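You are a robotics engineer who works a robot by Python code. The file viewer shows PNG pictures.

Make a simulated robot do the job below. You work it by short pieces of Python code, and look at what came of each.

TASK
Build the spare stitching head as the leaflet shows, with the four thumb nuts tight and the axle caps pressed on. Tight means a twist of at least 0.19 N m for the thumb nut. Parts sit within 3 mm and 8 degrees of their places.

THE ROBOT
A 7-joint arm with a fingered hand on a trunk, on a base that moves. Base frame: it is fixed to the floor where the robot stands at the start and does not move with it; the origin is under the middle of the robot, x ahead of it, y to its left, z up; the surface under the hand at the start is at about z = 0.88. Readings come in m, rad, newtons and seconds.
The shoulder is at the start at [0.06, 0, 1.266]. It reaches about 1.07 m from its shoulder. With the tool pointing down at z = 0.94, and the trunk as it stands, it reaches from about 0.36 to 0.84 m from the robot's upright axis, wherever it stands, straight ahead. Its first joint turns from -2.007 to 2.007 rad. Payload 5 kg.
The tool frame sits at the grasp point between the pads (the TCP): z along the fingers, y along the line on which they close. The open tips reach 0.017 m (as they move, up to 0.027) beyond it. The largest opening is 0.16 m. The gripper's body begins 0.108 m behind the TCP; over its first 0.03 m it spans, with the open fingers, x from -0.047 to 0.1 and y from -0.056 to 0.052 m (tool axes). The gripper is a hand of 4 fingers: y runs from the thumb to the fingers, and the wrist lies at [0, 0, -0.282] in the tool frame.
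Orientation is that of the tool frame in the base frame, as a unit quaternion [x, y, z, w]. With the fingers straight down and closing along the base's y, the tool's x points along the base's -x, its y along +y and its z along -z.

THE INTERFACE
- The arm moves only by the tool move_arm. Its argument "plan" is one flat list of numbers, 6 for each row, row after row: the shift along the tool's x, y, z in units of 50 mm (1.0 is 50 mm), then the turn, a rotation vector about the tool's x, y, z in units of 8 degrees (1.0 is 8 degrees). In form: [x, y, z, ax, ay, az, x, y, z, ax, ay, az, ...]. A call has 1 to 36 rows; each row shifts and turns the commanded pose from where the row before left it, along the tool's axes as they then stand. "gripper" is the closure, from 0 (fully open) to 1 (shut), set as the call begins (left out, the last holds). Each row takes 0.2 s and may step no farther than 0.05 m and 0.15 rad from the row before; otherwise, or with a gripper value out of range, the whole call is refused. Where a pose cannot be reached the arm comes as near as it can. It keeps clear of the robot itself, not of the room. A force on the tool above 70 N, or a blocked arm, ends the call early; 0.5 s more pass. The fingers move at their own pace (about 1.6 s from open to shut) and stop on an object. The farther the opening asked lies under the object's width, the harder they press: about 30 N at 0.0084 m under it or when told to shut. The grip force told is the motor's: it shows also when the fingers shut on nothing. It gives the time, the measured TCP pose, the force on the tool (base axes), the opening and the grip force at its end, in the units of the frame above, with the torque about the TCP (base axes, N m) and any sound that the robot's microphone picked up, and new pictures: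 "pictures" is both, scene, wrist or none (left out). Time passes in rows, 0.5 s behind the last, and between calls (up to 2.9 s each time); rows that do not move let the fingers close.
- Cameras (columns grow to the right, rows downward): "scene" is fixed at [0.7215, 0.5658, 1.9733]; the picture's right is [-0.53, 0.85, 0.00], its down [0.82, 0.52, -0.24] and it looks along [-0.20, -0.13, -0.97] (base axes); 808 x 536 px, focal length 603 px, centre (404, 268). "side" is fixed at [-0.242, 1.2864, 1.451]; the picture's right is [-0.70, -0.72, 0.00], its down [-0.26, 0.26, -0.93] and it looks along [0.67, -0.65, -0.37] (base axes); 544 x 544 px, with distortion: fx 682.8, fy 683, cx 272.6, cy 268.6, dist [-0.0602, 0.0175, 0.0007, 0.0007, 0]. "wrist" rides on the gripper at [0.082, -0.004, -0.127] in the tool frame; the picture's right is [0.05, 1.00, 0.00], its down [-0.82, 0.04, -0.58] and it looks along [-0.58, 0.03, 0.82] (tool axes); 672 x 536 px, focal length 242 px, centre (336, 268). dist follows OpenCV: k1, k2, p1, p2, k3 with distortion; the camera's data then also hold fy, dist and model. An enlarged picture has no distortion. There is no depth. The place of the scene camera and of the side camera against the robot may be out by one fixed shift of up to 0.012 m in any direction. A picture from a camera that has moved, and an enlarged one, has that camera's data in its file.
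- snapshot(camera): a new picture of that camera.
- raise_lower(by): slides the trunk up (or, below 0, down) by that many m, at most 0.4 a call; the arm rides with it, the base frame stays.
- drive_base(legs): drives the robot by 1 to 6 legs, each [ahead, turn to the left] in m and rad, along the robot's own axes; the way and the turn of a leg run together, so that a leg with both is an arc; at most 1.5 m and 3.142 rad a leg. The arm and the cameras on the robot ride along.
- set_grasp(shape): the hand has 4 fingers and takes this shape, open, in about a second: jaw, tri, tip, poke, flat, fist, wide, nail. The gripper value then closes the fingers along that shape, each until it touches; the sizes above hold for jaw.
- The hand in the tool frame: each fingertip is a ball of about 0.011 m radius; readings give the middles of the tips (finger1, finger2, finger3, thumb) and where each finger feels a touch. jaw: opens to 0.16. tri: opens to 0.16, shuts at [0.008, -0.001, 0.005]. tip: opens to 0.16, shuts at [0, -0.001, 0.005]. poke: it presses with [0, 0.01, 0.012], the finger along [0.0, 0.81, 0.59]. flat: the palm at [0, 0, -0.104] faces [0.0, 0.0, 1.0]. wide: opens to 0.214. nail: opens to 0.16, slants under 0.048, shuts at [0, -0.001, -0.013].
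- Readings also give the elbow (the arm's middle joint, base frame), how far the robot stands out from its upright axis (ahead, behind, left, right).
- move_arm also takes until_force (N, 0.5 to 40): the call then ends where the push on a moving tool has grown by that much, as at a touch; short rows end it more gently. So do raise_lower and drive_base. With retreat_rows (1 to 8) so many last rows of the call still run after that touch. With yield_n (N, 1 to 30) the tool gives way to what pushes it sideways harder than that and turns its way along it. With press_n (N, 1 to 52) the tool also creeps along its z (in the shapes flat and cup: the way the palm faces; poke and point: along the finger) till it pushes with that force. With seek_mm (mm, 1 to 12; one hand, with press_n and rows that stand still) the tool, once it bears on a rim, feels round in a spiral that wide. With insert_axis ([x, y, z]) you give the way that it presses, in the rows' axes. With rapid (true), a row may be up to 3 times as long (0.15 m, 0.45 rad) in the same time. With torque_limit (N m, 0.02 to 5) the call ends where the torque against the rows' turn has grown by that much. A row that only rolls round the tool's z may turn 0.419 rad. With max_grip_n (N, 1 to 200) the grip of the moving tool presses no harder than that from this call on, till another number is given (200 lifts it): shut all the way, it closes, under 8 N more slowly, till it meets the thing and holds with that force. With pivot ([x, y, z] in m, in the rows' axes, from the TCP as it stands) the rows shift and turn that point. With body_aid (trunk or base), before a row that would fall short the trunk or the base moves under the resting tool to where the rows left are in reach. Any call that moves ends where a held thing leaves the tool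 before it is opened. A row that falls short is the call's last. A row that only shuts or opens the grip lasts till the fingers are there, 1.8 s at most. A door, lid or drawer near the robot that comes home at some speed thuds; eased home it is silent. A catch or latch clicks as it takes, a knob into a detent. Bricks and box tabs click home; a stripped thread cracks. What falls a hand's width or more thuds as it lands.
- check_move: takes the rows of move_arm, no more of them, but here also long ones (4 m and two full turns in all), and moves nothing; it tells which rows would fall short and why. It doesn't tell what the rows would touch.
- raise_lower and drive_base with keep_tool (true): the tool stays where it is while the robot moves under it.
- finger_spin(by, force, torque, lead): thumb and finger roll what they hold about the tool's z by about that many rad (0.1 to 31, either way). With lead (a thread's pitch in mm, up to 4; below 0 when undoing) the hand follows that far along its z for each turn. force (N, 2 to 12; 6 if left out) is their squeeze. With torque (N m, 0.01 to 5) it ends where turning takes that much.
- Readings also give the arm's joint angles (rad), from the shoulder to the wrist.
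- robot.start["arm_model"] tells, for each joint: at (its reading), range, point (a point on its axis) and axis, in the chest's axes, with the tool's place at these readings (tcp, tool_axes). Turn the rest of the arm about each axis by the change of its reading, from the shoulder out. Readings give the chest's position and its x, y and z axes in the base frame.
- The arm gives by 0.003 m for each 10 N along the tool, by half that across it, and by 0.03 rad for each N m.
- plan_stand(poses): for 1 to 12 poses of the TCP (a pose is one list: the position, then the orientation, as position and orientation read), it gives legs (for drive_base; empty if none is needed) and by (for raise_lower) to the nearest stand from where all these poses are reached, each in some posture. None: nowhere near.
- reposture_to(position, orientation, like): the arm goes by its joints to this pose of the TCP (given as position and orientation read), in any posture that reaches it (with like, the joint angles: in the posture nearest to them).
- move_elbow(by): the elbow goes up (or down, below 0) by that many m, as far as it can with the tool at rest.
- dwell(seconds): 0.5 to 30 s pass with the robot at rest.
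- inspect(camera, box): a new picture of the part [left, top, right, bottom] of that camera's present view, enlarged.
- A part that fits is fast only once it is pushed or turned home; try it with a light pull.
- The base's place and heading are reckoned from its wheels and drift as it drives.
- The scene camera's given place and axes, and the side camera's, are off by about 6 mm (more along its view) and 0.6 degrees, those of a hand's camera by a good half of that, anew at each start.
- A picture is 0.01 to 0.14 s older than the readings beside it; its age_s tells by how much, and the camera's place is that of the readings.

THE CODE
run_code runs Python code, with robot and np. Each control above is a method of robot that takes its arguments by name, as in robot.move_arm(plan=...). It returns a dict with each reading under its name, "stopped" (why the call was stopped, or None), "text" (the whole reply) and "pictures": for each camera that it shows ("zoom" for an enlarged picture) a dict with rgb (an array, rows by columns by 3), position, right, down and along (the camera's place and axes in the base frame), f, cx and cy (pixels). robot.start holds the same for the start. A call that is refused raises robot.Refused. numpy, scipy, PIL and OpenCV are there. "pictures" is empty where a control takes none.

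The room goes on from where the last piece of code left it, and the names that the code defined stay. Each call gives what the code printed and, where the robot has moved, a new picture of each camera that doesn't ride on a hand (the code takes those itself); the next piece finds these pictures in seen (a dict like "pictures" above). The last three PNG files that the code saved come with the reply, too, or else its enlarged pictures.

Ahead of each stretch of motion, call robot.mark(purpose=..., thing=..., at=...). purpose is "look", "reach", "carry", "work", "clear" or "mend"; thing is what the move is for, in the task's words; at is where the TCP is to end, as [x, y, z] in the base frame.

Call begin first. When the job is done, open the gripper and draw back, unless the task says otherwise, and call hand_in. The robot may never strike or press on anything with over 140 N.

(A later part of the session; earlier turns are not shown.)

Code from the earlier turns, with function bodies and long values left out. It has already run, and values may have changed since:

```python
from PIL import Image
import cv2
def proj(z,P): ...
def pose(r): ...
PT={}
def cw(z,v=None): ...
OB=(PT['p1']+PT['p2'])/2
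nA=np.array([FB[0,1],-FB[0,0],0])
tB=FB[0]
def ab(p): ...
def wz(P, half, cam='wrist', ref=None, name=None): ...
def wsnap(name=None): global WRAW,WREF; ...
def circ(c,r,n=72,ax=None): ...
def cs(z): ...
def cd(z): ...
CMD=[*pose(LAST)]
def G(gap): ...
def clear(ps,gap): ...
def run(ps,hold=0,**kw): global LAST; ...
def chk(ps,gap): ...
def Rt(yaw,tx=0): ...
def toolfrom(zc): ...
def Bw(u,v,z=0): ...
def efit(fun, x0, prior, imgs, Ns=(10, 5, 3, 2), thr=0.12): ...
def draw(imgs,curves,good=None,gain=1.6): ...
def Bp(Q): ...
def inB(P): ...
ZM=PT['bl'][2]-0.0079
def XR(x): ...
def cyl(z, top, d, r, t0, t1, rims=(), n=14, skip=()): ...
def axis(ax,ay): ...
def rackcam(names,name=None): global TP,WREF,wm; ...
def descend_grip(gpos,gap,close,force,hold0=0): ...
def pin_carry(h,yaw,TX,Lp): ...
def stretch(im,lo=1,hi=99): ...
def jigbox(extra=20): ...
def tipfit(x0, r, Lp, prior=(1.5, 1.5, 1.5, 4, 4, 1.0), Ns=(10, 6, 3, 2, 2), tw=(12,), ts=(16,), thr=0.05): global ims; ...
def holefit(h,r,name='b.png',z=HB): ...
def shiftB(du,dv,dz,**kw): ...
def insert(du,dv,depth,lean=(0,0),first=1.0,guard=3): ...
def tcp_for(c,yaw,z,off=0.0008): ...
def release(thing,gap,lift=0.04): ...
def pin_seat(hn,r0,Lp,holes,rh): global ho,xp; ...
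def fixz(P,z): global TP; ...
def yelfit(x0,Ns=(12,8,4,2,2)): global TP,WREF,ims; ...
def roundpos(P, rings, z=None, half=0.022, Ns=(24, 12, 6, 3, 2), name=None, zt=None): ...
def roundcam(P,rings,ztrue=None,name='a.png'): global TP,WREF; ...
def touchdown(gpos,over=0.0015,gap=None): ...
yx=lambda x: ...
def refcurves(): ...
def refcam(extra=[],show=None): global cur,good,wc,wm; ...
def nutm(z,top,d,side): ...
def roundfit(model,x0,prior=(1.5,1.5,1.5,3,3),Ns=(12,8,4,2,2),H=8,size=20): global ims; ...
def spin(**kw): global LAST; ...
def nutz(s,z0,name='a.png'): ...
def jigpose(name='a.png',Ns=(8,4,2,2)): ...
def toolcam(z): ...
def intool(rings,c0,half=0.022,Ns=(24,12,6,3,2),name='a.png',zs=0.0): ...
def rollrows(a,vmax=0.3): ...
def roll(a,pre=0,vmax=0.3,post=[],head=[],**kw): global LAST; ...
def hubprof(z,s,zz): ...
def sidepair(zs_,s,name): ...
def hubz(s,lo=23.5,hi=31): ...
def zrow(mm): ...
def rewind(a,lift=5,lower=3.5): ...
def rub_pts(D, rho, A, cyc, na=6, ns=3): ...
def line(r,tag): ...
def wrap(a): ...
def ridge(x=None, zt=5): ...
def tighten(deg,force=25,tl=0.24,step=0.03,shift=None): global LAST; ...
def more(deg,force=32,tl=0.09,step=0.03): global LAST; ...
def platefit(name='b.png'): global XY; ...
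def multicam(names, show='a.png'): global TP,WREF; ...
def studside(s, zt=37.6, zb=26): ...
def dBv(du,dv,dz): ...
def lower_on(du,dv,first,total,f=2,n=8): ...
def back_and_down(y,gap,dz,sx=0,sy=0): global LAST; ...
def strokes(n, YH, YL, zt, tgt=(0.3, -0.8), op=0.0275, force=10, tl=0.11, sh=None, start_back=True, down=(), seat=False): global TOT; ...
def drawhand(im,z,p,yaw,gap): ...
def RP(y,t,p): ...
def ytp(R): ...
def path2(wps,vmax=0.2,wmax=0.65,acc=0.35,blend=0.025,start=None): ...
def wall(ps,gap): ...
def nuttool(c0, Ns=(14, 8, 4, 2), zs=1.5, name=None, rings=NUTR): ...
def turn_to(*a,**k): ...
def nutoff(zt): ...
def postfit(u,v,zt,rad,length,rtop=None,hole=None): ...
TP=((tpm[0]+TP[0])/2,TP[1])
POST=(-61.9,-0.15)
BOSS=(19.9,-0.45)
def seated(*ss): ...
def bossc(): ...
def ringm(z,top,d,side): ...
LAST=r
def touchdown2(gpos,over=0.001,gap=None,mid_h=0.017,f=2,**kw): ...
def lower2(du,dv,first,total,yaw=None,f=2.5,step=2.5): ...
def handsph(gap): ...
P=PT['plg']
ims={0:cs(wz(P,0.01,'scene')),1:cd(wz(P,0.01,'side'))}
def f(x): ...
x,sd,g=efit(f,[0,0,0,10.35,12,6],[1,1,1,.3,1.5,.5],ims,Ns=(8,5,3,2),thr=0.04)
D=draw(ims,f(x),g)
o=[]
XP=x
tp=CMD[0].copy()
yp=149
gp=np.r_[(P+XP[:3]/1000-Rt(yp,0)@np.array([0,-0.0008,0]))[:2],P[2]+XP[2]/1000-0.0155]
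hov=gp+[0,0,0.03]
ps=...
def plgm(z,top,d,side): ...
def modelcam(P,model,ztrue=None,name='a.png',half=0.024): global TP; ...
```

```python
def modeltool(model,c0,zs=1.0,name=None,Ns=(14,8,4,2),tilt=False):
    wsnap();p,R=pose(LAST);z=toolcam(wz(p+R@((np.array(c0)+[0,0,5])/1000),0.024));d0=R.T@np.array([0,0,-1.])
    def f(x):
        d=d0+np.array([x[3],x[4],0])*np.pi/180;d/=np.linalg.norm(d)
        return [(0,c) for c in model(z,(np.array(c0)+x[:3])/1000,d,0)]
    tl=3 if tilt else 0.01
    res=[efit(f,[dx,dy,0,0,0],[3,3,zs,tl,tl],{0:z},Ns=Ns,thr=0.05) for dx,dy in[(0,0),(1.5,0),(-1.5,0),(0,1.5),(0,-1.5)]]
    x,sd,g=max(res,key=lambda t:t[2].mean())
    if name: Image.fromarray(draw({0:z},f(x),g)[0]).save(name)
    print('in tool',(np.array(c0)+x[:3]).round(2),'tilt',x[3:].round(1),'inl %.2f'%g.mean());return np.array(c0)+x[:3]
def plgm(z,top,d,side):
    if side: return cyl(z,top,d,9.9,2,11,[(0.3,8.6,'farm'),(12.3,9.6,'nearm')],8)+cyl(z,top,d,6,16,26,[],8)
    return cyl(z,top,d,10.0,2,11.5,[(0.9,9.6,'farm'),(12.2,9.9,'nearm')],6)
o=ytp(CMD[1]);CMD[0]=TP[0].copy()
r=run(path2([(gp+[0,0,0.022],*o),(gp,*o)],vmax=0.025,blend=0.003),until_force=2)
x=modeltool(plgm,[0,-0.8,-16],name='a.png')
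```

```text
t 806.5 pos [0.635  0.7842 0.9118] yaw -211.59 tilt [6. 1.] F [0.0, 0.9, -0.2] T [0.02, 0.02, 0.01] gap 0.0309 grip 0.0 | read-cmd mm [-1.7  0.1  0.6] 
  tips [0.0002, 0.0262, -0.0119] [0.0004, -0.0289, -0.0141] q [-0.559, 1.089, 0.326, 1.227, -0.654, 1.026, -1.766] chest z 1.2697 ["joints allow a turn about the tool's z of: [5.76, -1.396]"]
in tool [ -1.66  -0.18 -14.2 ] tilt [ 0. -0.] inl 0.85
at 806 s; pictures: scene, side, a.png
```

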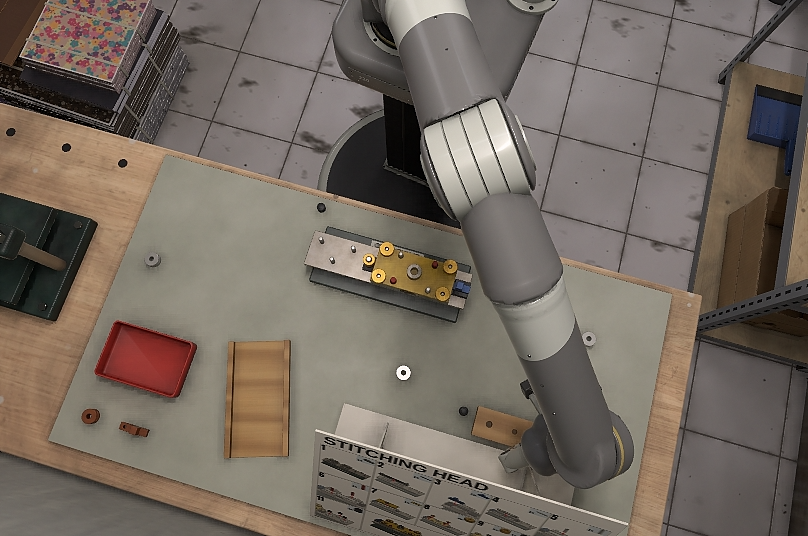

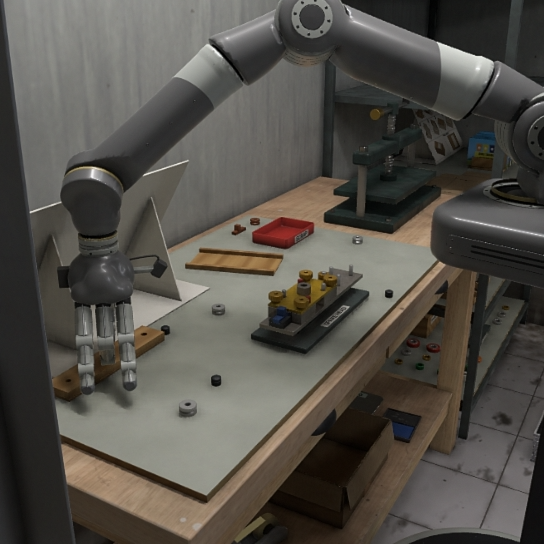

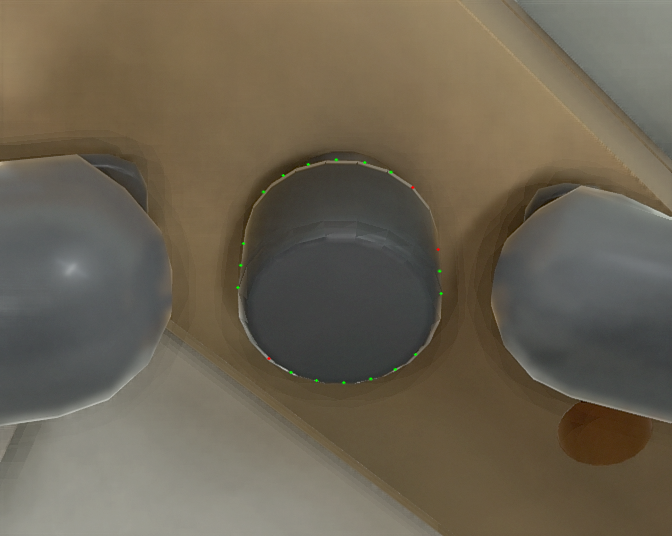

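```python
p1=CMD[0]+CMD[1]@np.array([-1.2,0.5,1.2])/1000
r=run([(p1,CMD[1].copy())],hold=1);
r=run([],hold=1,gripper=G(0.010),max_grip_n=10);print(r['fingertips'])
xt=modeltool(plgm,[0,-0.8,-15.7],name='a.png')
```

```text
t 807.2 pos [0.6363 0.7862 0.91  ] yaw -211.59 tilt [6. 1.] F [0.4, 0.7, -0.6] T [-0.01, -0.03, 0.02] gap 0.0309 grip 0.0 | read-cmd mm [-0.6  0.9  0. ] 
  tips [0.0002, 0.0262, -0.0119] [0.0004, -0.0289, -0.0141] q [-0.562, 1.096, 0.326, 1.216, -0.654, 1.03, -1.768] chest z 1.2697 ["joints allow a turn about the tool's z of: [5.76, -1.396]"]
t 808.8 pos [0.6365 0.7863 0.91  ] yaw -211.59 tilt [6. 1.] F [-0.2, 0.3, 0.1] T [0.03, 0.01, -0.01] gap 0.0149 grip 10.3 | read-cmd mm [-0.4  1.   0. ] 
  tips [-0.0003, 0.0167, -0.0117] [0.0005, -0.0213, -0.0142] q [-0.562, 1.096, 0.326, 1.216, -0.654, 1.03, -1.766] chest z 1.2697 ['mean force: [0.09, 0.27, 0.14]', 'touch: [-, [0.0018, 0.0089, -0.0118], -, [0.0009, -0.0109, -0.0156]]', "joints allow a turn about the tool's z of: [5.76, -1.396]"]
[[0.0302, 0.1081, -0.0031], [-0.0003, 0.0167, -0.0117], [-0.0304, 0.1081, -0.0024], [0.0005, -0.0213, -0.0142]]
in tool [  0.18  -1.72 -16.03] tilt [-0. -0.] inl 0.78
at 809 s; pictures: scene, side, a.png
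```

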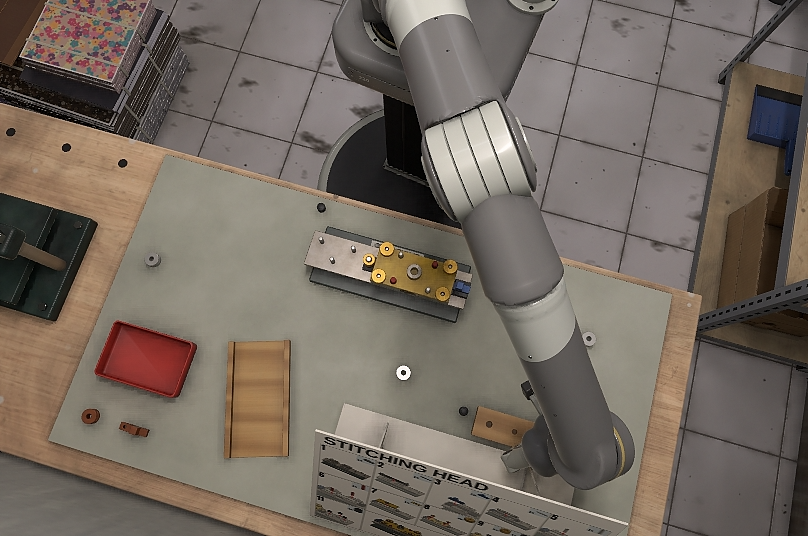

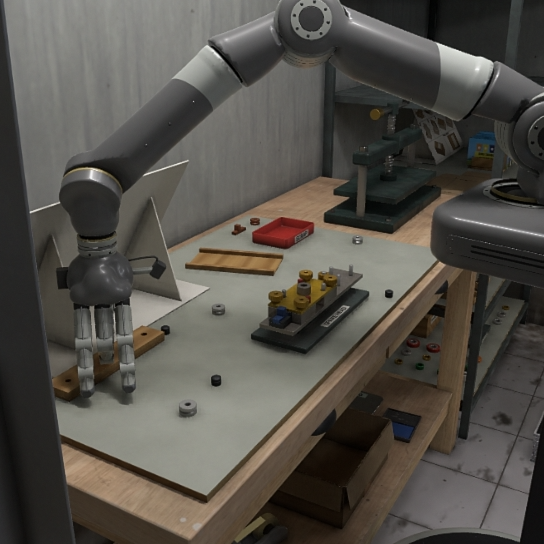

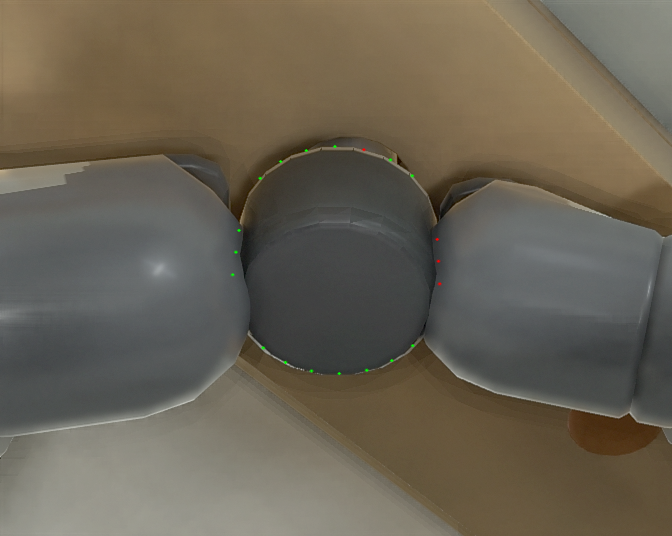

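```python
yw=33
hov=np.r_[(Bw(*BOSS,0)-Rt(yw,0)@np.array([0.2,-1.5,0])/1000)[:2],OB[2]+0.069]
p0=CMD[0].copy()
head=[(p0+[0,0,h/1000],CMD[1].copy()) for h in(2.5,8,16,26)]
ps=head+path2([(p0+[0,0,0.06],yp),(np.r_[p0[:2]-0.07*nA[:2]-0.06*tB[:2],OB[2]+0.08],yp-22),(np.r_[hov[:2],OB[2]+0.092],yw),(hov,yw)],vmax=0.18,wmax=0.7,blend=0.02,start=head[-1],acc=0.45)
chk(ps+[(hov-[0,0,0.035],ps[-1][1])],0.02)
robot.mark(purpose='carry',thing='plunger',at=[float(x) for x in hov-[0,0,0.03]])
r=run(ps)
if not r['stopped']:
    refcam(extra=seated('nl','fl','nr','fr'))
    xt2=modeltool(plgm,xt,zs=0.7,name='b.png',tilt=True)
    x0=np.r_[inB(TP[0]+TP[1]@xt2/1000),0,0];print(x0)
    xn=roundfit(plgm,x0,prior=(1,1,1,3,3),Ns=(8,5,3,2,2),H=18,size=26)
    wz(Bw(*BOSS,55),0.02,'side',name='c.png')
```

```text
rows 26 leaflet clearance 0.022 every row is in reach
t 814.3 pos [0.5049 0.4562 0.9997] yaw 32.26 tilt [3. 1.] F [0.0, 0.0, -1.2] T [0.0, 0.03, -0.02] gap 0.0150 grip 10.0 | read-cmd mm [-6.2  1.9 -1.9] 
  tips [-0.0002, 0.0156, -0.0132] [-0.0007, -0.0218, -0.0138] q [-0.52, 0.323, -0.079, 2.389, -0.068, 0.492, -0.157] chest z 1.268 ['touch: [-, [0.0012, 0.0089, -0.0131], -, [0.0008, -0.0109, -0.0142]]', "joints allow a turn about the tool's z of: [4.887, -3.665]"]
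cam [ 1.33 -0.82  2.39  2.42 -0.86 -0.45] sd [0.22 0.17 0.07 0.79 1.12 0.93] inl 598/1154
true tcp B [23.31  3.01 65.14] yaw 32.35 tx -0.19 pitch -0.21 true-read [ 0.6 -0.1 -2. ] true-cmd [-5.6  1.7 -3.9]
in tool [ -0.55  -1.49 -15.15] tilt [-0.4 -1.7] inl 0.78
[22.3803  4.3331 80.2875  0.      0.    ]
ROUND top [21.94  4.58 79.77 -0.21 -1.52] [0.32 0.17 0.31 1.73 1.03] inl 0.62
at 814 s; pictures: scene, side, b.png, a.png, c.png
```

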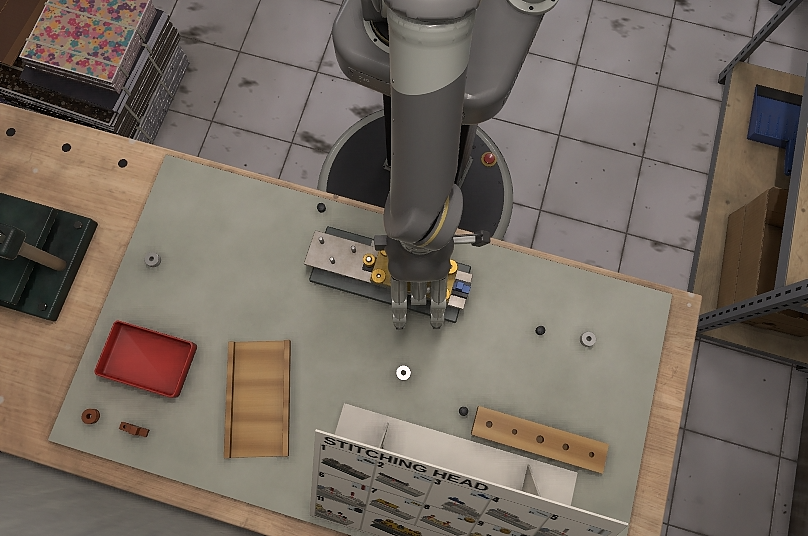

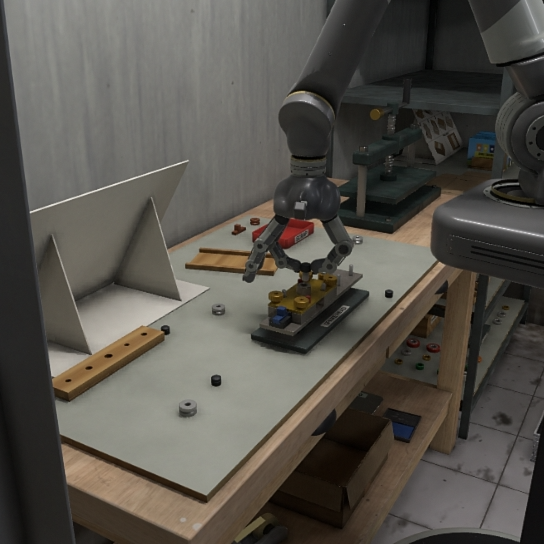

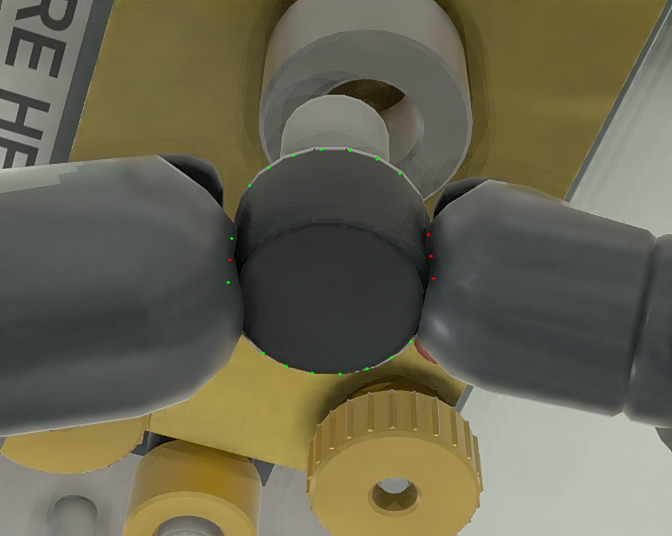

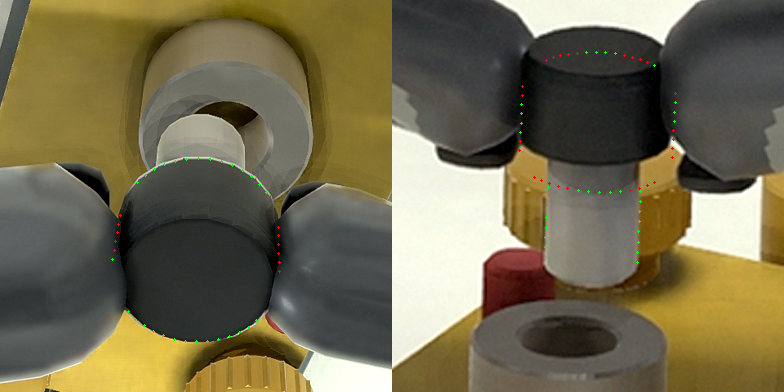

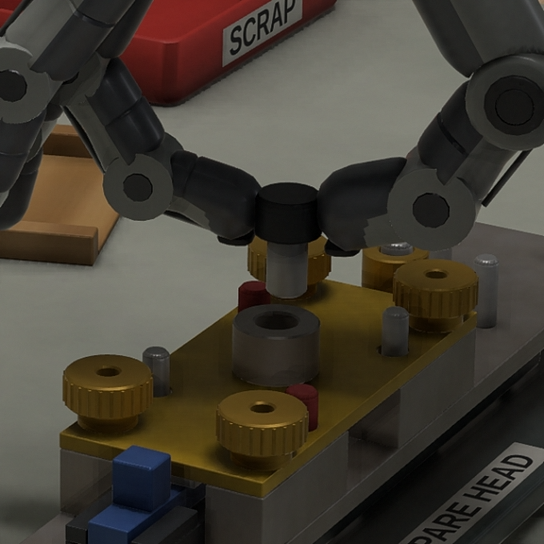

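```python
print(LAST['clock'],pose(LAST)[0],CMD[0],ytp(CMD[1]))
def plgm2(z,top,d,side,L=31.0):
    if side: return cyl(z,top,d,9.9,2,11,[(0.3,8.6,'farm'),(12.3,9.6,'nearm')],6)+cyl(z,top,d,6,16,L-2,[(L-0.3,5.6,'nearm')],10)
    return cyl(z,top,d,0,0,0,[(0.9,9.6,'farm'),(12.2,9.9,'nearm'),(L-0.6,5.9,'nearm')],6)
refcam(extra=seated('nl','fl','nr','fr')+bossc())
for L in(30,31,32):
    xn=roundfit(lambda z,t,d,s:plgm2(z,t,d,s,L),np.r_[23.3,4.6,83.3,0,0],prior=(1.5,1.5,1.5,3,3),Ns=(8,5,3,2,2),H=18,size=26)
    print(L,'stem end',inB(Bp(xn[:3])+axis(xn[3],xn[4])*L/1000).round(2))
xn=roundfit(plgm2,np.r_[23.3,4.6,83.3,0,0],prior=(1.5,1.5,1.5,3,3),Ns=(8,5,3,2,2),H=18,size=26)
z=cw(wz(Bw(*BOSS,41),0.022),'now')
f=lambda x:[(0,proj(z,circ(Bw(BOSS[0]+x[0],BOSS[1]+x[1],40.6),r_/1000,60))) for r_ in(12.5,6.95)]
x,sd,g=efit(f,[0,0],[2,2],{0:z},Ns=(6,4,2),thr=0.05);print('boss seen by wrist',x.round(2),g.mean())
Image.fromarray(draw({0:z},f(x),g)[0]).save('b.png')
```

```text
814.3 [0.5049 0.4562 0.9997] [0.5111 0.4543 1.0016] (np.float64(33.00000000000001), np.float64(-0.0), np.float64(0.0))
cam [ 1.42 -0.76  2.37  2.2  -0.56 -0.13] sd [0.21 0.16 0.07 0.78 1.06 0.86] inl 663/1334
true tcp B [23.32  2.97 65.17] yaw 32.35 tx -0.16 pitch -0.20 true-read [ 0.6 -0.1 -2. ] true-cmd [-5.6  1.8 -3.8]
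ROUND top [24.21  5.21 84.25  1.6   0.17] [0.22 0.26 0.25 0.4  0.65] inl 0.69
30 stem end [25.05  5.3  54.26]
ROUND top [24.42  5.3  84.38  0.21 -0.34] [0.16 0.19 0.16 0.31 0.48] inl 0.84
31 stem end [24.53  5.11 53.38]
ROUND top [24.62  5.31 84.46 -1.11 -0.7 ] [0.16 0.18 0.16 0.29 0.43] inl 0.75
32 stem end [24.    4.92 52.47]
ROUND top [24.43  5.33 84.38  0.19 -0.42] [0.16 0.2  0.16 0.31 0.5 ] inl 0.85
boss seen by wrist [-0.24  0.29] 0.48333333333333334
at 814 s; pictures: a.png, b.png
```

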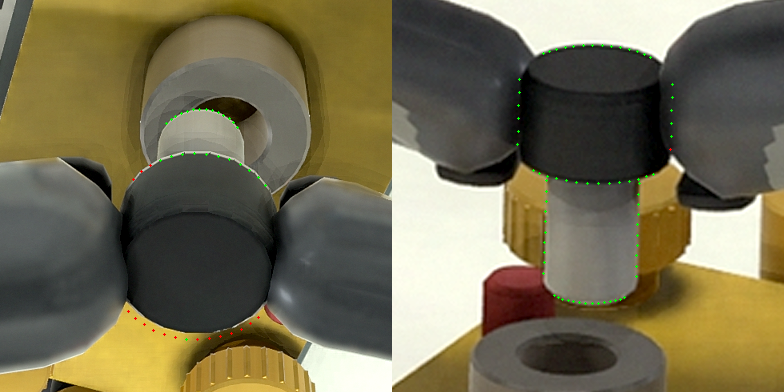

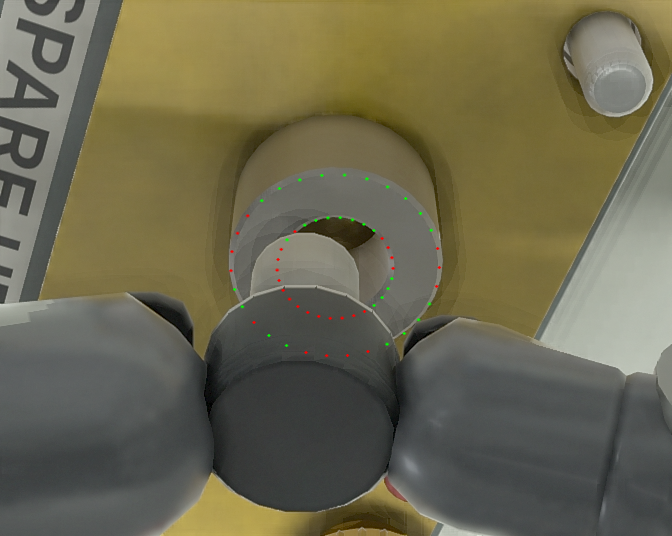

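```python
robot.mark(purpose='carry',thing='plunger',at=[float(x) for x in CMD[0]+dBv(-3.6,-5.0,-29)])
r=run(path2([(CMD[0]+dBv(-3.6,-5.0,-7.0),*ytp(CMD[1]))],vmax=0.025),until_force=2)
refcam(extra=seated('nl','fl','nr','fr')+bossc())
x0=np.r_[inB(TP[0]+TP[1]@np.array([-0.2,-1.5,-15.6])/1000),0,0];print('wrist only',x0)
xn=roundfit(plgm2,x0+[1.2,0.5,3.2,0,0],prior=(1.5,1.5,1.5,3,3),Ns=(8,5,3,2,2),H=18,size=26)
print('stem end',inB(Bp(xn[:3])+axis(xn[3],xn[4])*0.031).round(2),'boss',BOSS)
```

```text
t 815.4 pos [0.5107 0.4547 0.9929] yaw 32.51 tilt [10.  6.] F [-0.5, -0.1, -0.5] T [0.02, 0.01, 0.0] gap 0.0150 grip 9.9 | read-cmd mm [-6.2  2.6 -1.7] 
  tips [-0.0002, 0.0156, -0.0132] [-0.0007, -0.0218, -0.0138] q [-0.501, 0.344, -0.075, 2.386, -0.056, 0.464, -0.171] chest z 1.268 ['touch: [-, [0.0012, 0.0093, -0.0126], -, [0.001, -0.0111, -0.0143]]', "joints allow a turn about the tool's z of: [4.887, -3.665]"]
cam [-0.36 -1.72  1.51  3.89  1.28  0.22] sd [0.21 0.13 0.06 0.7  1.07 0.69] inl 704/1334
true tcp B [19.42 -2.14 58.44] yaw 32.36 tx -0.62 pitch -0.25 true-read [ 0.8 -1.1 -1.9] true-cmd [-5.4  1.5 -3.6]
wrist only [18.7977 -0.5815 74.0199  0.      0.    ]
ROUND top [20.6   0.5  77.76  0.17 -1.02] [0.17 0.21 0.18 0.31 0.51] inl 0.91
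stem end [20.69 -0.05 46.77] boss (19.9, -0.45)
at 815 s; pictures: scene, side, a.png
```

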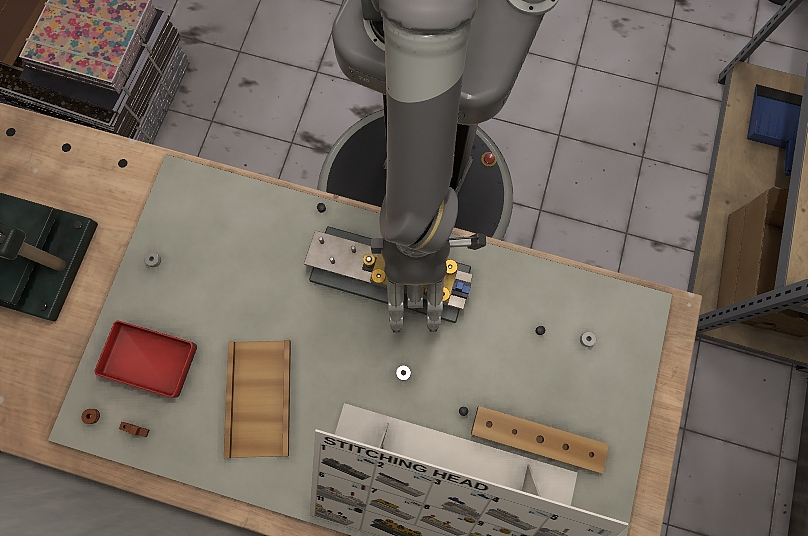

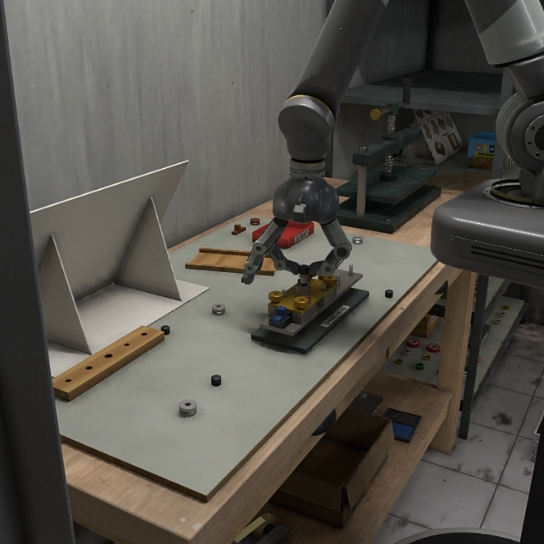

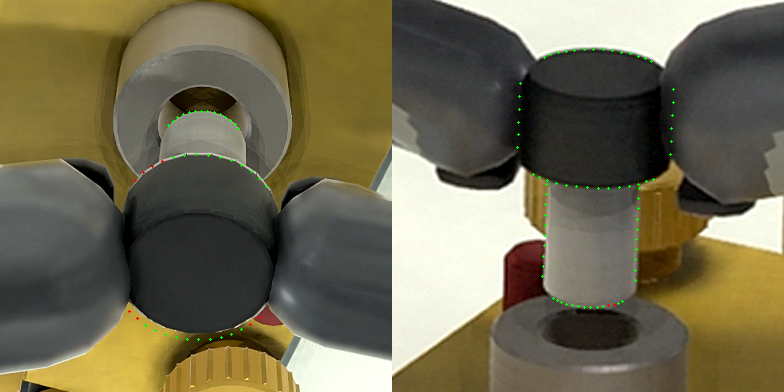

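```python
robot.mark(purpose='carry',thing='plunger',at=[float(x) for x in CMD[0]+dBv(-0.5,-0.2,-23)])
r=lower2(-0.5,-0.2,2.5,25.5,f=2.5,step=3)
xt3=modeltool(plgm,[-0.2,-1.5,-15.6],zs=0.7,name='b.png')
z=wz(Bw(*BOSS,45),0.02,'side');Image.fromarray(stretch(z['rgb'])).save('a.png')
```

```text
t 818.1 pos [0.511  0.4525 0.9729] yaw 32.51 tilt [11.  8.] F [0.7, -1.0, 0.7] T [0.02, 0.0, 0.04] gap 0.0093 grip 4.1 | read-cmd mm [-6.2  0.8  3.8] 
  tips [0.0002, 0.0134, -0.0116] [0.0002, -0.0187, -0.0143] q [-0.489, 0.398, -0.063, 2.388, -0.031, 0.4, -0.164] chest z 1.2679 ['touch: [-, [0.001, 0.0089, -0.0126], -, [0.0007, -0.0112, -0.0144]]', "joints allow a turn about the tool's z of: [4.887, -3.665]", "stopped in row 11: the force on the tool changed by as much as was asked; the commanded pose now lies on the row's line, as far along as the tool got"]
STOPPED: stopped in row 11: the force on the tool changed by as much as was asked; the commanded pose now lies on the row's line, as far along as the tool got
went down 20.0
in tool [  2.08  -1.71 -15.58] tilt [-0. -0.] inl 0.85
at 818 s; pictures: scene, side, b.png, a.png
```

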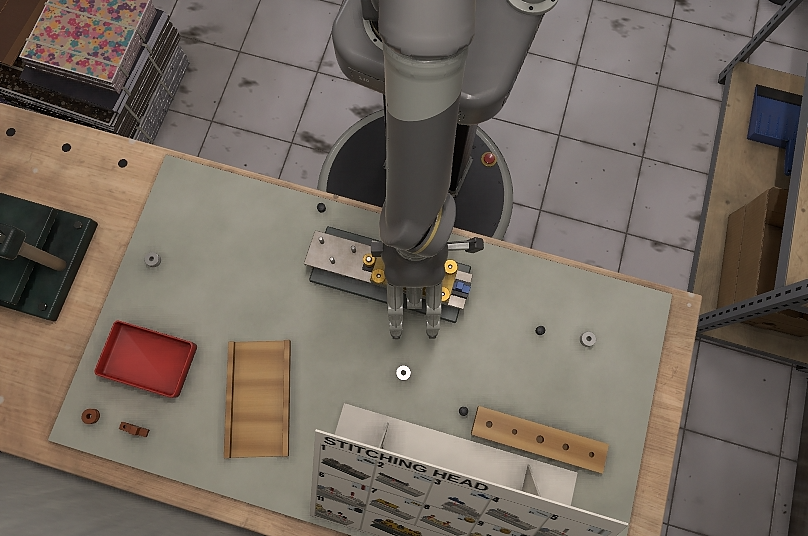

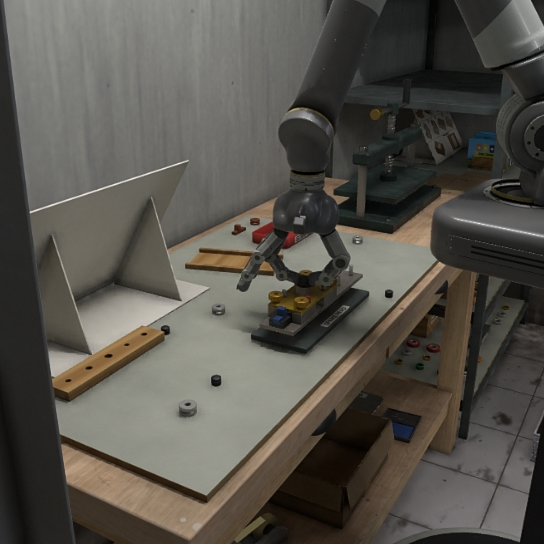

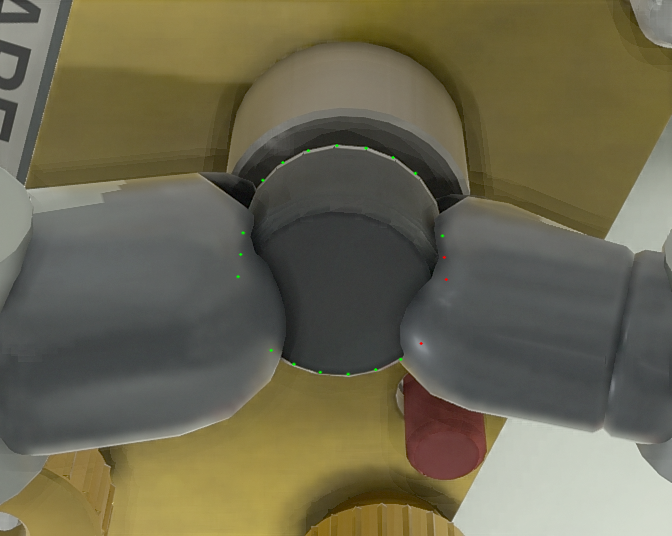

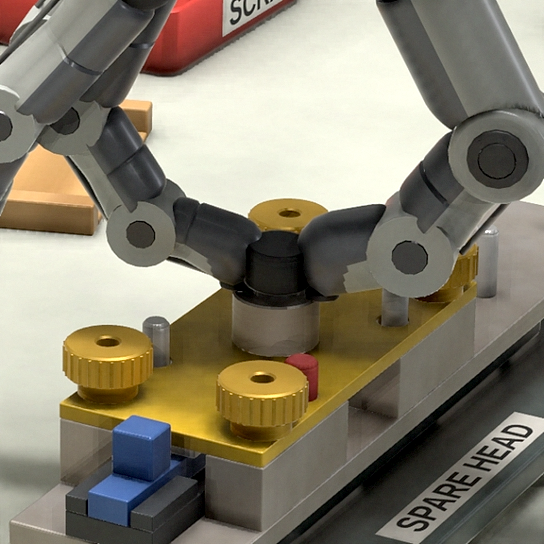

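```python
tp=Bw(*BOSS,41.3)-Rt(33,0)@np.array([0.5,-1.5,0])/1000;print((tp-pose(LAST)[0])*1000)
CMD[0]=pose(LAST)[0]+[0.0007,-0.0005,0.0];CMD[1]=Rt(33,0);tp=CMD[0].copy()
yp=-55
g2=np.r_[(PT['R2']-Rt(yp,0)@np.array([0,-0.0009,0]))[:2],ZM]
hov=g2+[0,0,0.03]
ps=path2([(tp+[0,0,0.04],33),(np.r_[hov[:2]-0.02*nA[:2],OB[2]+0.065],yp+6),(hov+[0,0,0.03],yp),(hov,yp)],vmax=0.2,wmax=0.7,blend=0.02)
chk(ps+[(g2,ps[-1][1])],0.036)
for q,Rq in ps: print(inB(q).round(0),np.round(ytp(Rq))[0],round(clear([(q,Rq)],0.036),3))
z=cs(wz(PT['R2']+[0.03,-0.04,0],0.16,'scene'));im=z['rgb'].copy()
def drawhand(im,z,p,yaw,gap):
    R=Rt(yaw,0)
    for c,rr in [((0,gap/2+11,6),11),((0,gap/2+36,6),12),((0,-gap/2-12,4),12),((0,-gap/2-39,4),14),((0,-gap/2-62,4),16),((30,110,4.5),11),((-30,110,4.5),11),((30,125,-15),11),((-30,125,-15),11)]:
        q=p+R@np.array(c)/1000;q[2]=ZM+0.012
        for uv in proj(z,circ(q,rr/1000,24)): cv2.circle(im,(int(uv[0]),int(uv[1])),1,(0,255,0),-1)
drawhand(im,z,PT['R2'],yp,36);Image.fromarray(im).save('a.png')
```

```text
[0.2665 1.5638 0.9502]
rows 18 leaflet clearance 0.040 every row is in reach
[18. -2. 47.] 33.0 0.145
[18. -2. 67.] 33.0 0.151
[ 20. -12.  79.] 27.0 0.147
[ 23. -25.  78.] 20.0 0.139
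[ 25. -38.  77.] 13.0 0.121
[ 28. -51.  75.] 5.0 0.107
[ 31. -64.  74.] -2.0 0.096
[ 33. -77.  72.] -9.0 0.089
[ 36. -90.  71.] -17.0 0.087
[  39. -103.   70.] -24.0 0.088
[  41. -116.   68.] -32.0 0.089
[  44. -129.   67.] -39.0 0.07
[  47. -142.   64.] -46.0 0.053
[  48. -156.   43.] -52.0 0.045
[  48. -166.   15.] -55.0 0.046
[  48. -167.   -5.] -55.0 0.05
[  48. -167.  -12.] -55.0 0.048
at 818 s; pictures: scene, side, a.png
```

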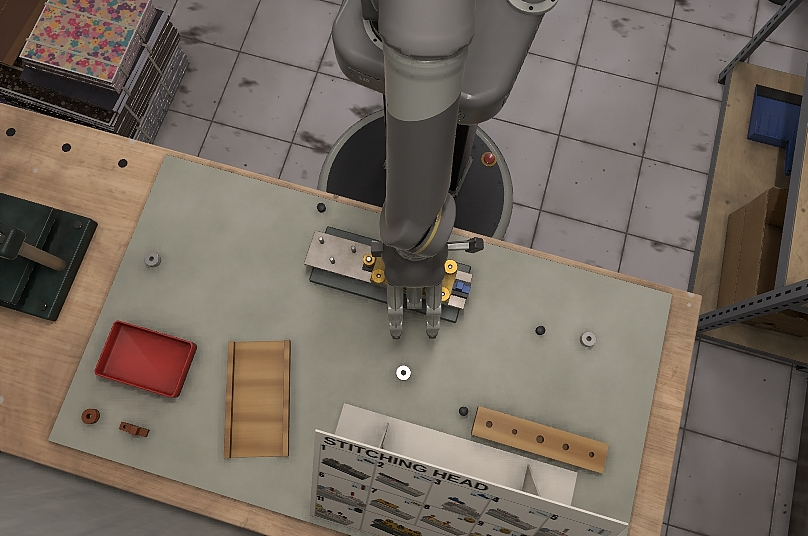

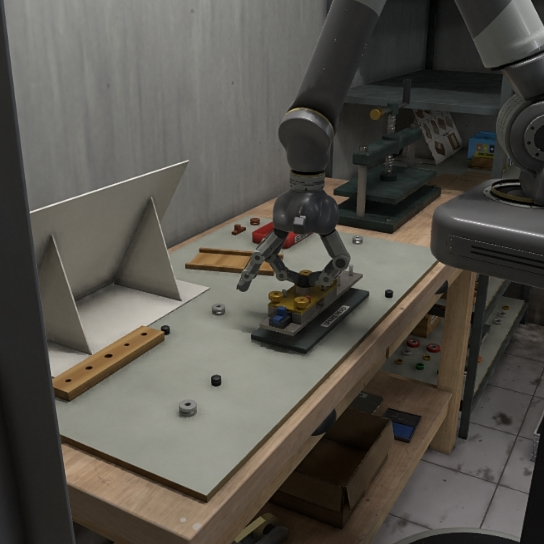

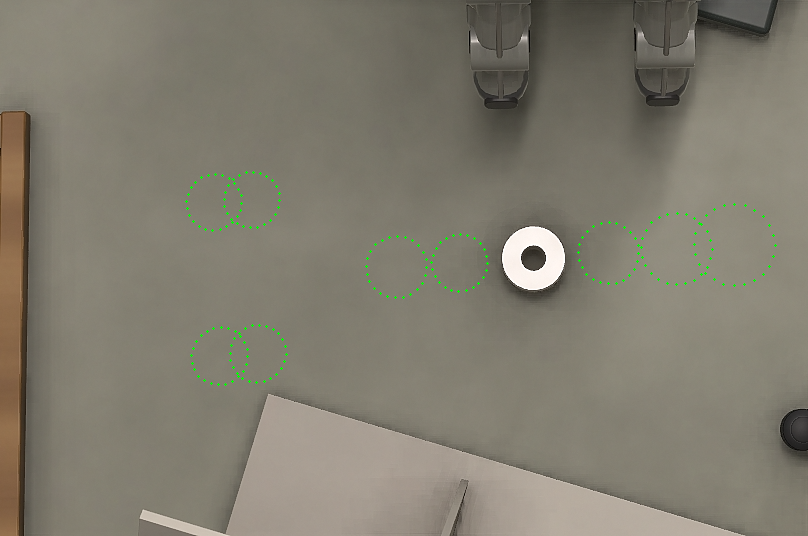

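```python
yp=-57
g2=np.r_[(PT['R2']-Rt(yp,0)@np.array([0,-0.0009,0]))[:2],ZM];hov=g2+[0,0,0.03]
ps=path2([(tp+[0,0,0.04],33),(np.r_[hov[:2]-0.02*nA[:2],OB[2]+0.065],yp+6),(hov+[0,0,0.03],yp),(hov,yp)],vmax=0.2,wmax=0.7,blend=0.02)
robot.mark(purpose='reach',thing='grey roller',at=[float(x) for x in g2])
r=run([(CMD[0].copy(),CMD[1].copy())]+ps,gripper=G(0.036),max_grip_n=10)
def rolm(z,top,d,side):
    if side: return cyl(z,top,d,12.4,1,4,[(0.3,11.9,'far'),(0,4.7,'all'),(13.1,12.1,'nearm')],4)+cyl(z,top,d,12.4,9.7,12.5,[],4)
    return cyl(z,top,d,0,0,0,[(0.5,12.3,'far'),(0,4.7,'all'),(13.0,12.3,'nearm')])
modelcam(PT['R2'],rolm);Image.fromarray(WRAW['rgb']).save('w.png')
z=cd(wz(Bw(-20,0,35),0.02,'side'));im=stretch(z['rgb'])
for c in cyl(z,Bw(*BOSS,53.3),axis(0,0),9.9,2,11,[(0.3,8.6,'farm'),(12.3,9.6,'nearm')],6):
    for q in c: cv2.circle(im,(int(q[0]),int(q[1])),1,(0,255,0),-1)
Image.fromarray(im).save('b.png')
```

```text
t 823.2 pos [0.665  0.5249 0.9237] yaw -57.48 tilt [6. 2.] F [-0.2, 0.4, -0.2] T [-0.02, -0.04, -0.01] gap 0.0348 grip 0.0 | read-cmd mm [1.9 0.8 2.8] 
  tips [0.0007, 0.0279, -0.0111] [-0.0002, -0.0312, -0.0142] q [-0.674, 0.796, -0.358, 1.847, 0.302, 0.67, 0.984] chest z 1.268 ["joints allow a turn about the tool's z of: [2.793, -5.061]"]
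inl 0.49 tcp [0.6667 0.5227 0.9229] true-read [ 1.7 -2.2 -0.8] true-cmd [ 3.6 -1.3  2. ] part in tool [-2.46 -3.98 18.14]
at 823 s; pictures: scene, side, a.png, w.png, b.png
```

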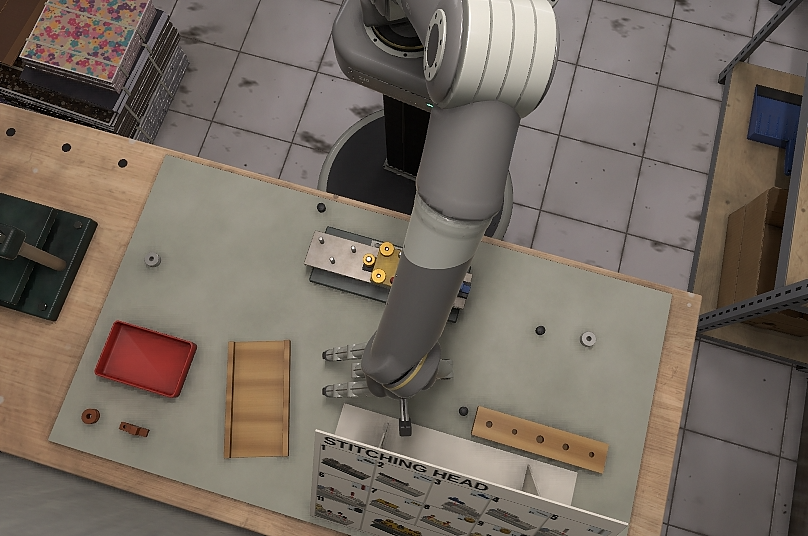

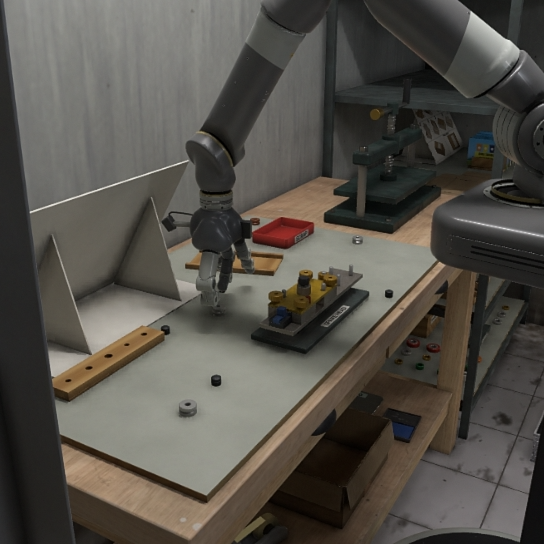

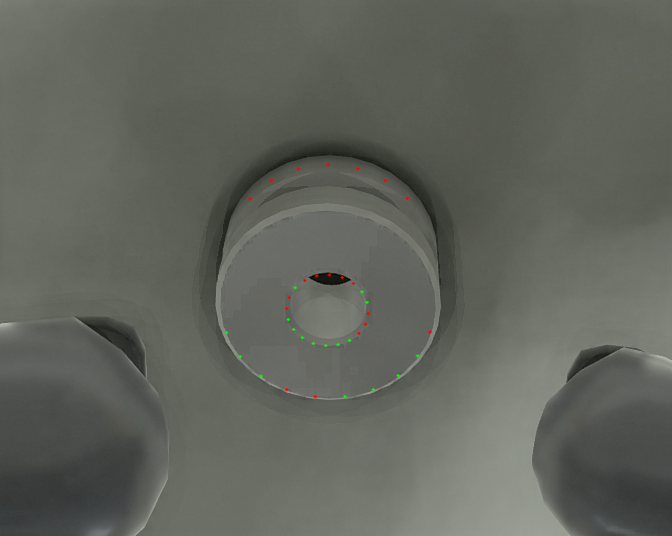

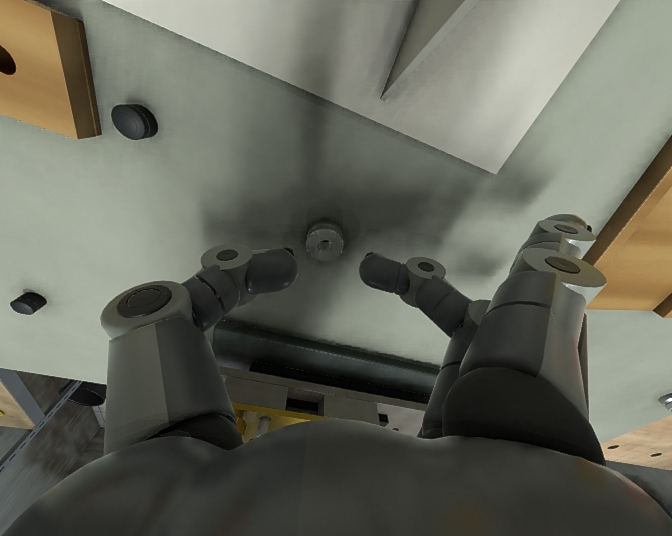

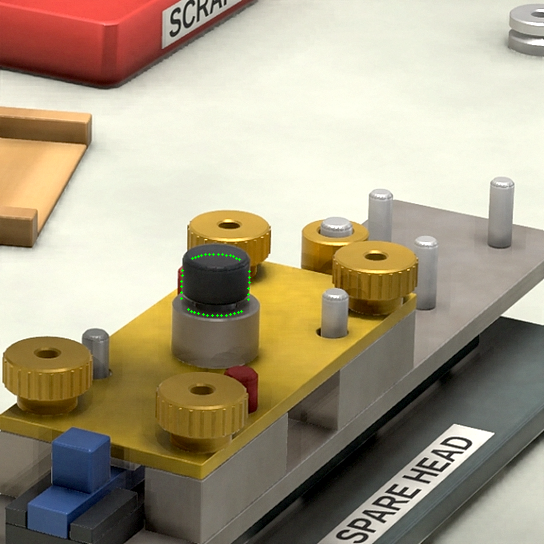

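```python
P=PT['R3'];ims={0:cs(wz(P,0.01,'scene')),1:cd(wz(P,0.01,'side'))}
def f(x):
    top=np.array([P[0]+x[0]/1000,P[1]+x[1]/1000,ZM+x[2]/1000]);d=axis(0,0)
    return [(0,c) for c in cyl(ims[0],top,d,0,0,0,[(0.5,x[3],'far'),(x[2]-0.5,x[3],'near'),(0,x[4],'all')])]+[(1,c) for c in cyl(ims[1],top,d,x[3],1,4,[(0.1,x[3]-0.5,'far'),(0,x[4],'all'),(x[2]-0.3,x[3]-0.2,'nearm')],4)]
x,sd,g=efit(f,[0,0,14,12.5,4.7],[1,1,1.5,.5,.4],ims,Ns=(8,5,3,2),thr=0.04);print('roller',x.round(2),g.mean())
D=draw(ims,f(x),g);o=[]
for k in(0,1):
    c=proj(ims[k],P).astype(int);o.append(cv2.resize(D[k][c[1]-70:c[1]+90,c[0]-80:c[0]+80],(480,480),interpolation=cv2.INTER_CUBIC))
Image.fromarray(np.hstack(o)).save('a.png')
z=cd(wz(Bw(*BOSS,45),0.01,'side'));f=lambda x:[(0,c) for c in cyl(z,Bw(BOSS[0],BOSS[1]+x[1],x[0]),axis(0,0),9.9,2,11,[(0.3,8.6,'farm'),(12.3,9.6,'nearm')],6)]
x,sd,g=efit(f,[56,0],[2,.5],{0:z},Ns=(5,3,2),thr=0.04);print('plunger top',x.round(2),g.mean())
Image.fromarray(robot.inspect(camera='scene',box=[350,480,434,536])['pictures']['zoom']['rgb']).save('b.png')
Image.fromarray(stretch(robot.inspect(camera='scene',box=[440,480,575,536])['pictures']['zoom']['rgb'])).save('c.png')
```

```text
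roller [ 0.36 -0.18 13.93 12.85  4.89] 0.7098765432098766
plunger top [56.88  0.22] 0.8
at 823 s; pictures: a.png, b.png, c.png
```

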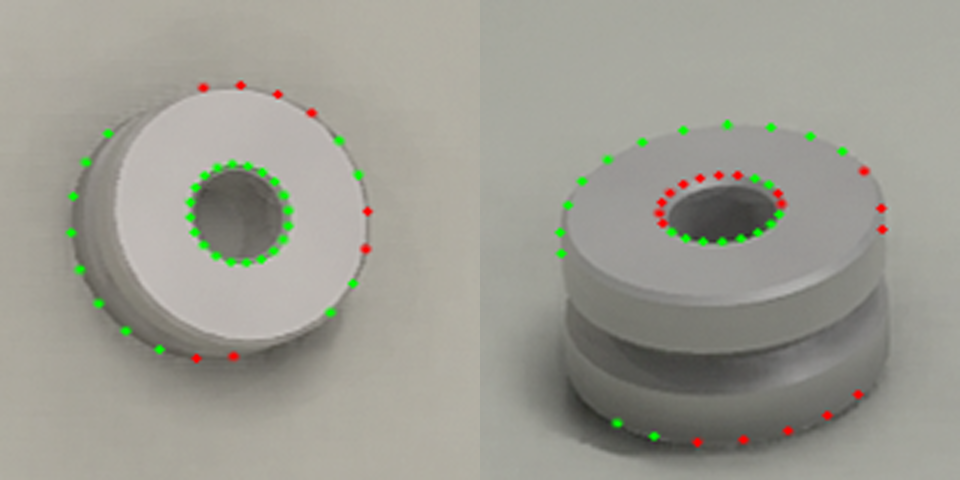

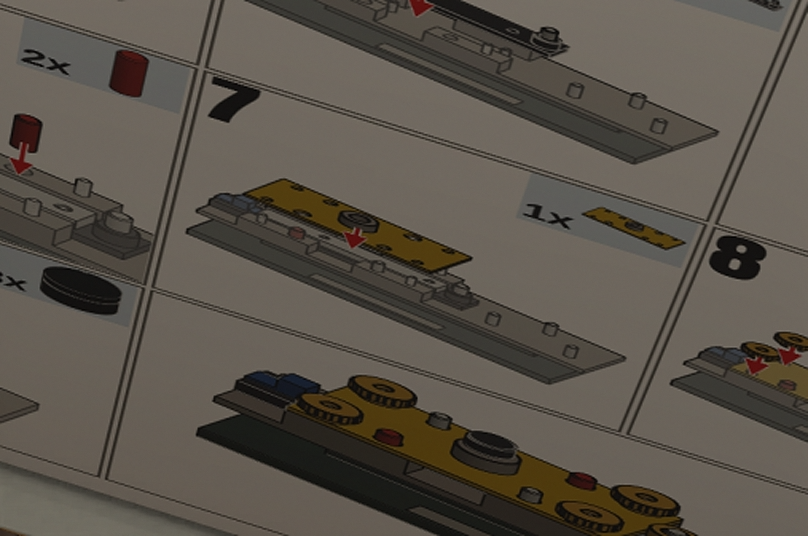

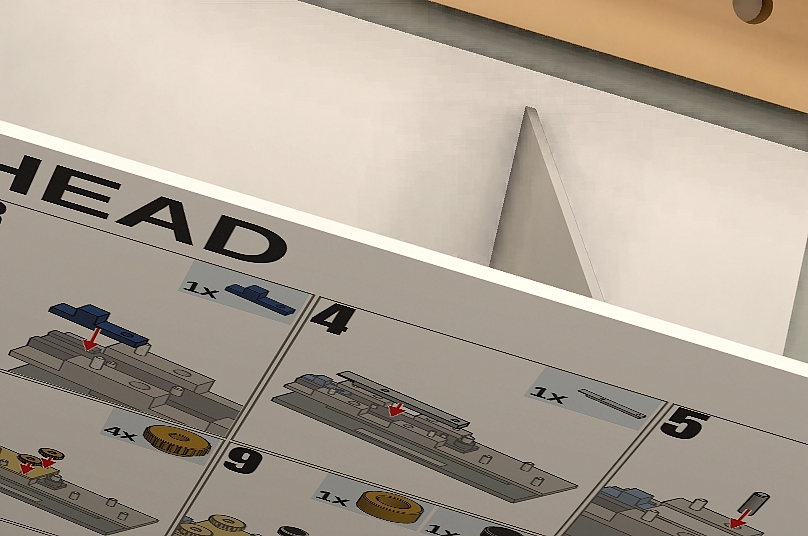

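```python
acc=[]
for k in range(8): acc.append(robot.inspect(camera='scene',box=[332,446,467,536])['pictures']['zoom']['rgb'].astype(np.float32))
im=np.mean(acc,0);sub=im[380:536,180:640];sub=np.clip((sub/sub.max())**0.7*255,0,255).astype(np.uint8)
M=np.array([[1,0.28,-0],[-0.3,1,150]],np.float32)
w=cv2.warpAffine(sub,M,(520,320),flags=cv2.INTER_CUBIC);w=cv2.resize(w[20:260],None,fx=2.4,fy=4.2,interpolation=cv2.INTER_CUBIC)
Image.fromarray(w).save('a.png')
o=[]
for n in('K1','K2','K3'):
    col=[]
    for cam in('scene','side'):
        z=wz(PT[n],0.01,cam);zc=cs(z) if cam=='scene' else cd(z);c=proj(zc,PT[n]).astype(int)
        col.append(cv2.resize(stretch(z['rgb'][max(0,c[1]-50):c[1]+70,c[0]-60:c[0]+60]),(360,360),interpolation=cv2.INTER_CUBIC))
    o.append(np.vstack(col))
Image.fromarray(np.hstack(o)).save('b.png')
```

```text
at 823 s; pictures: a.png, b.png
```

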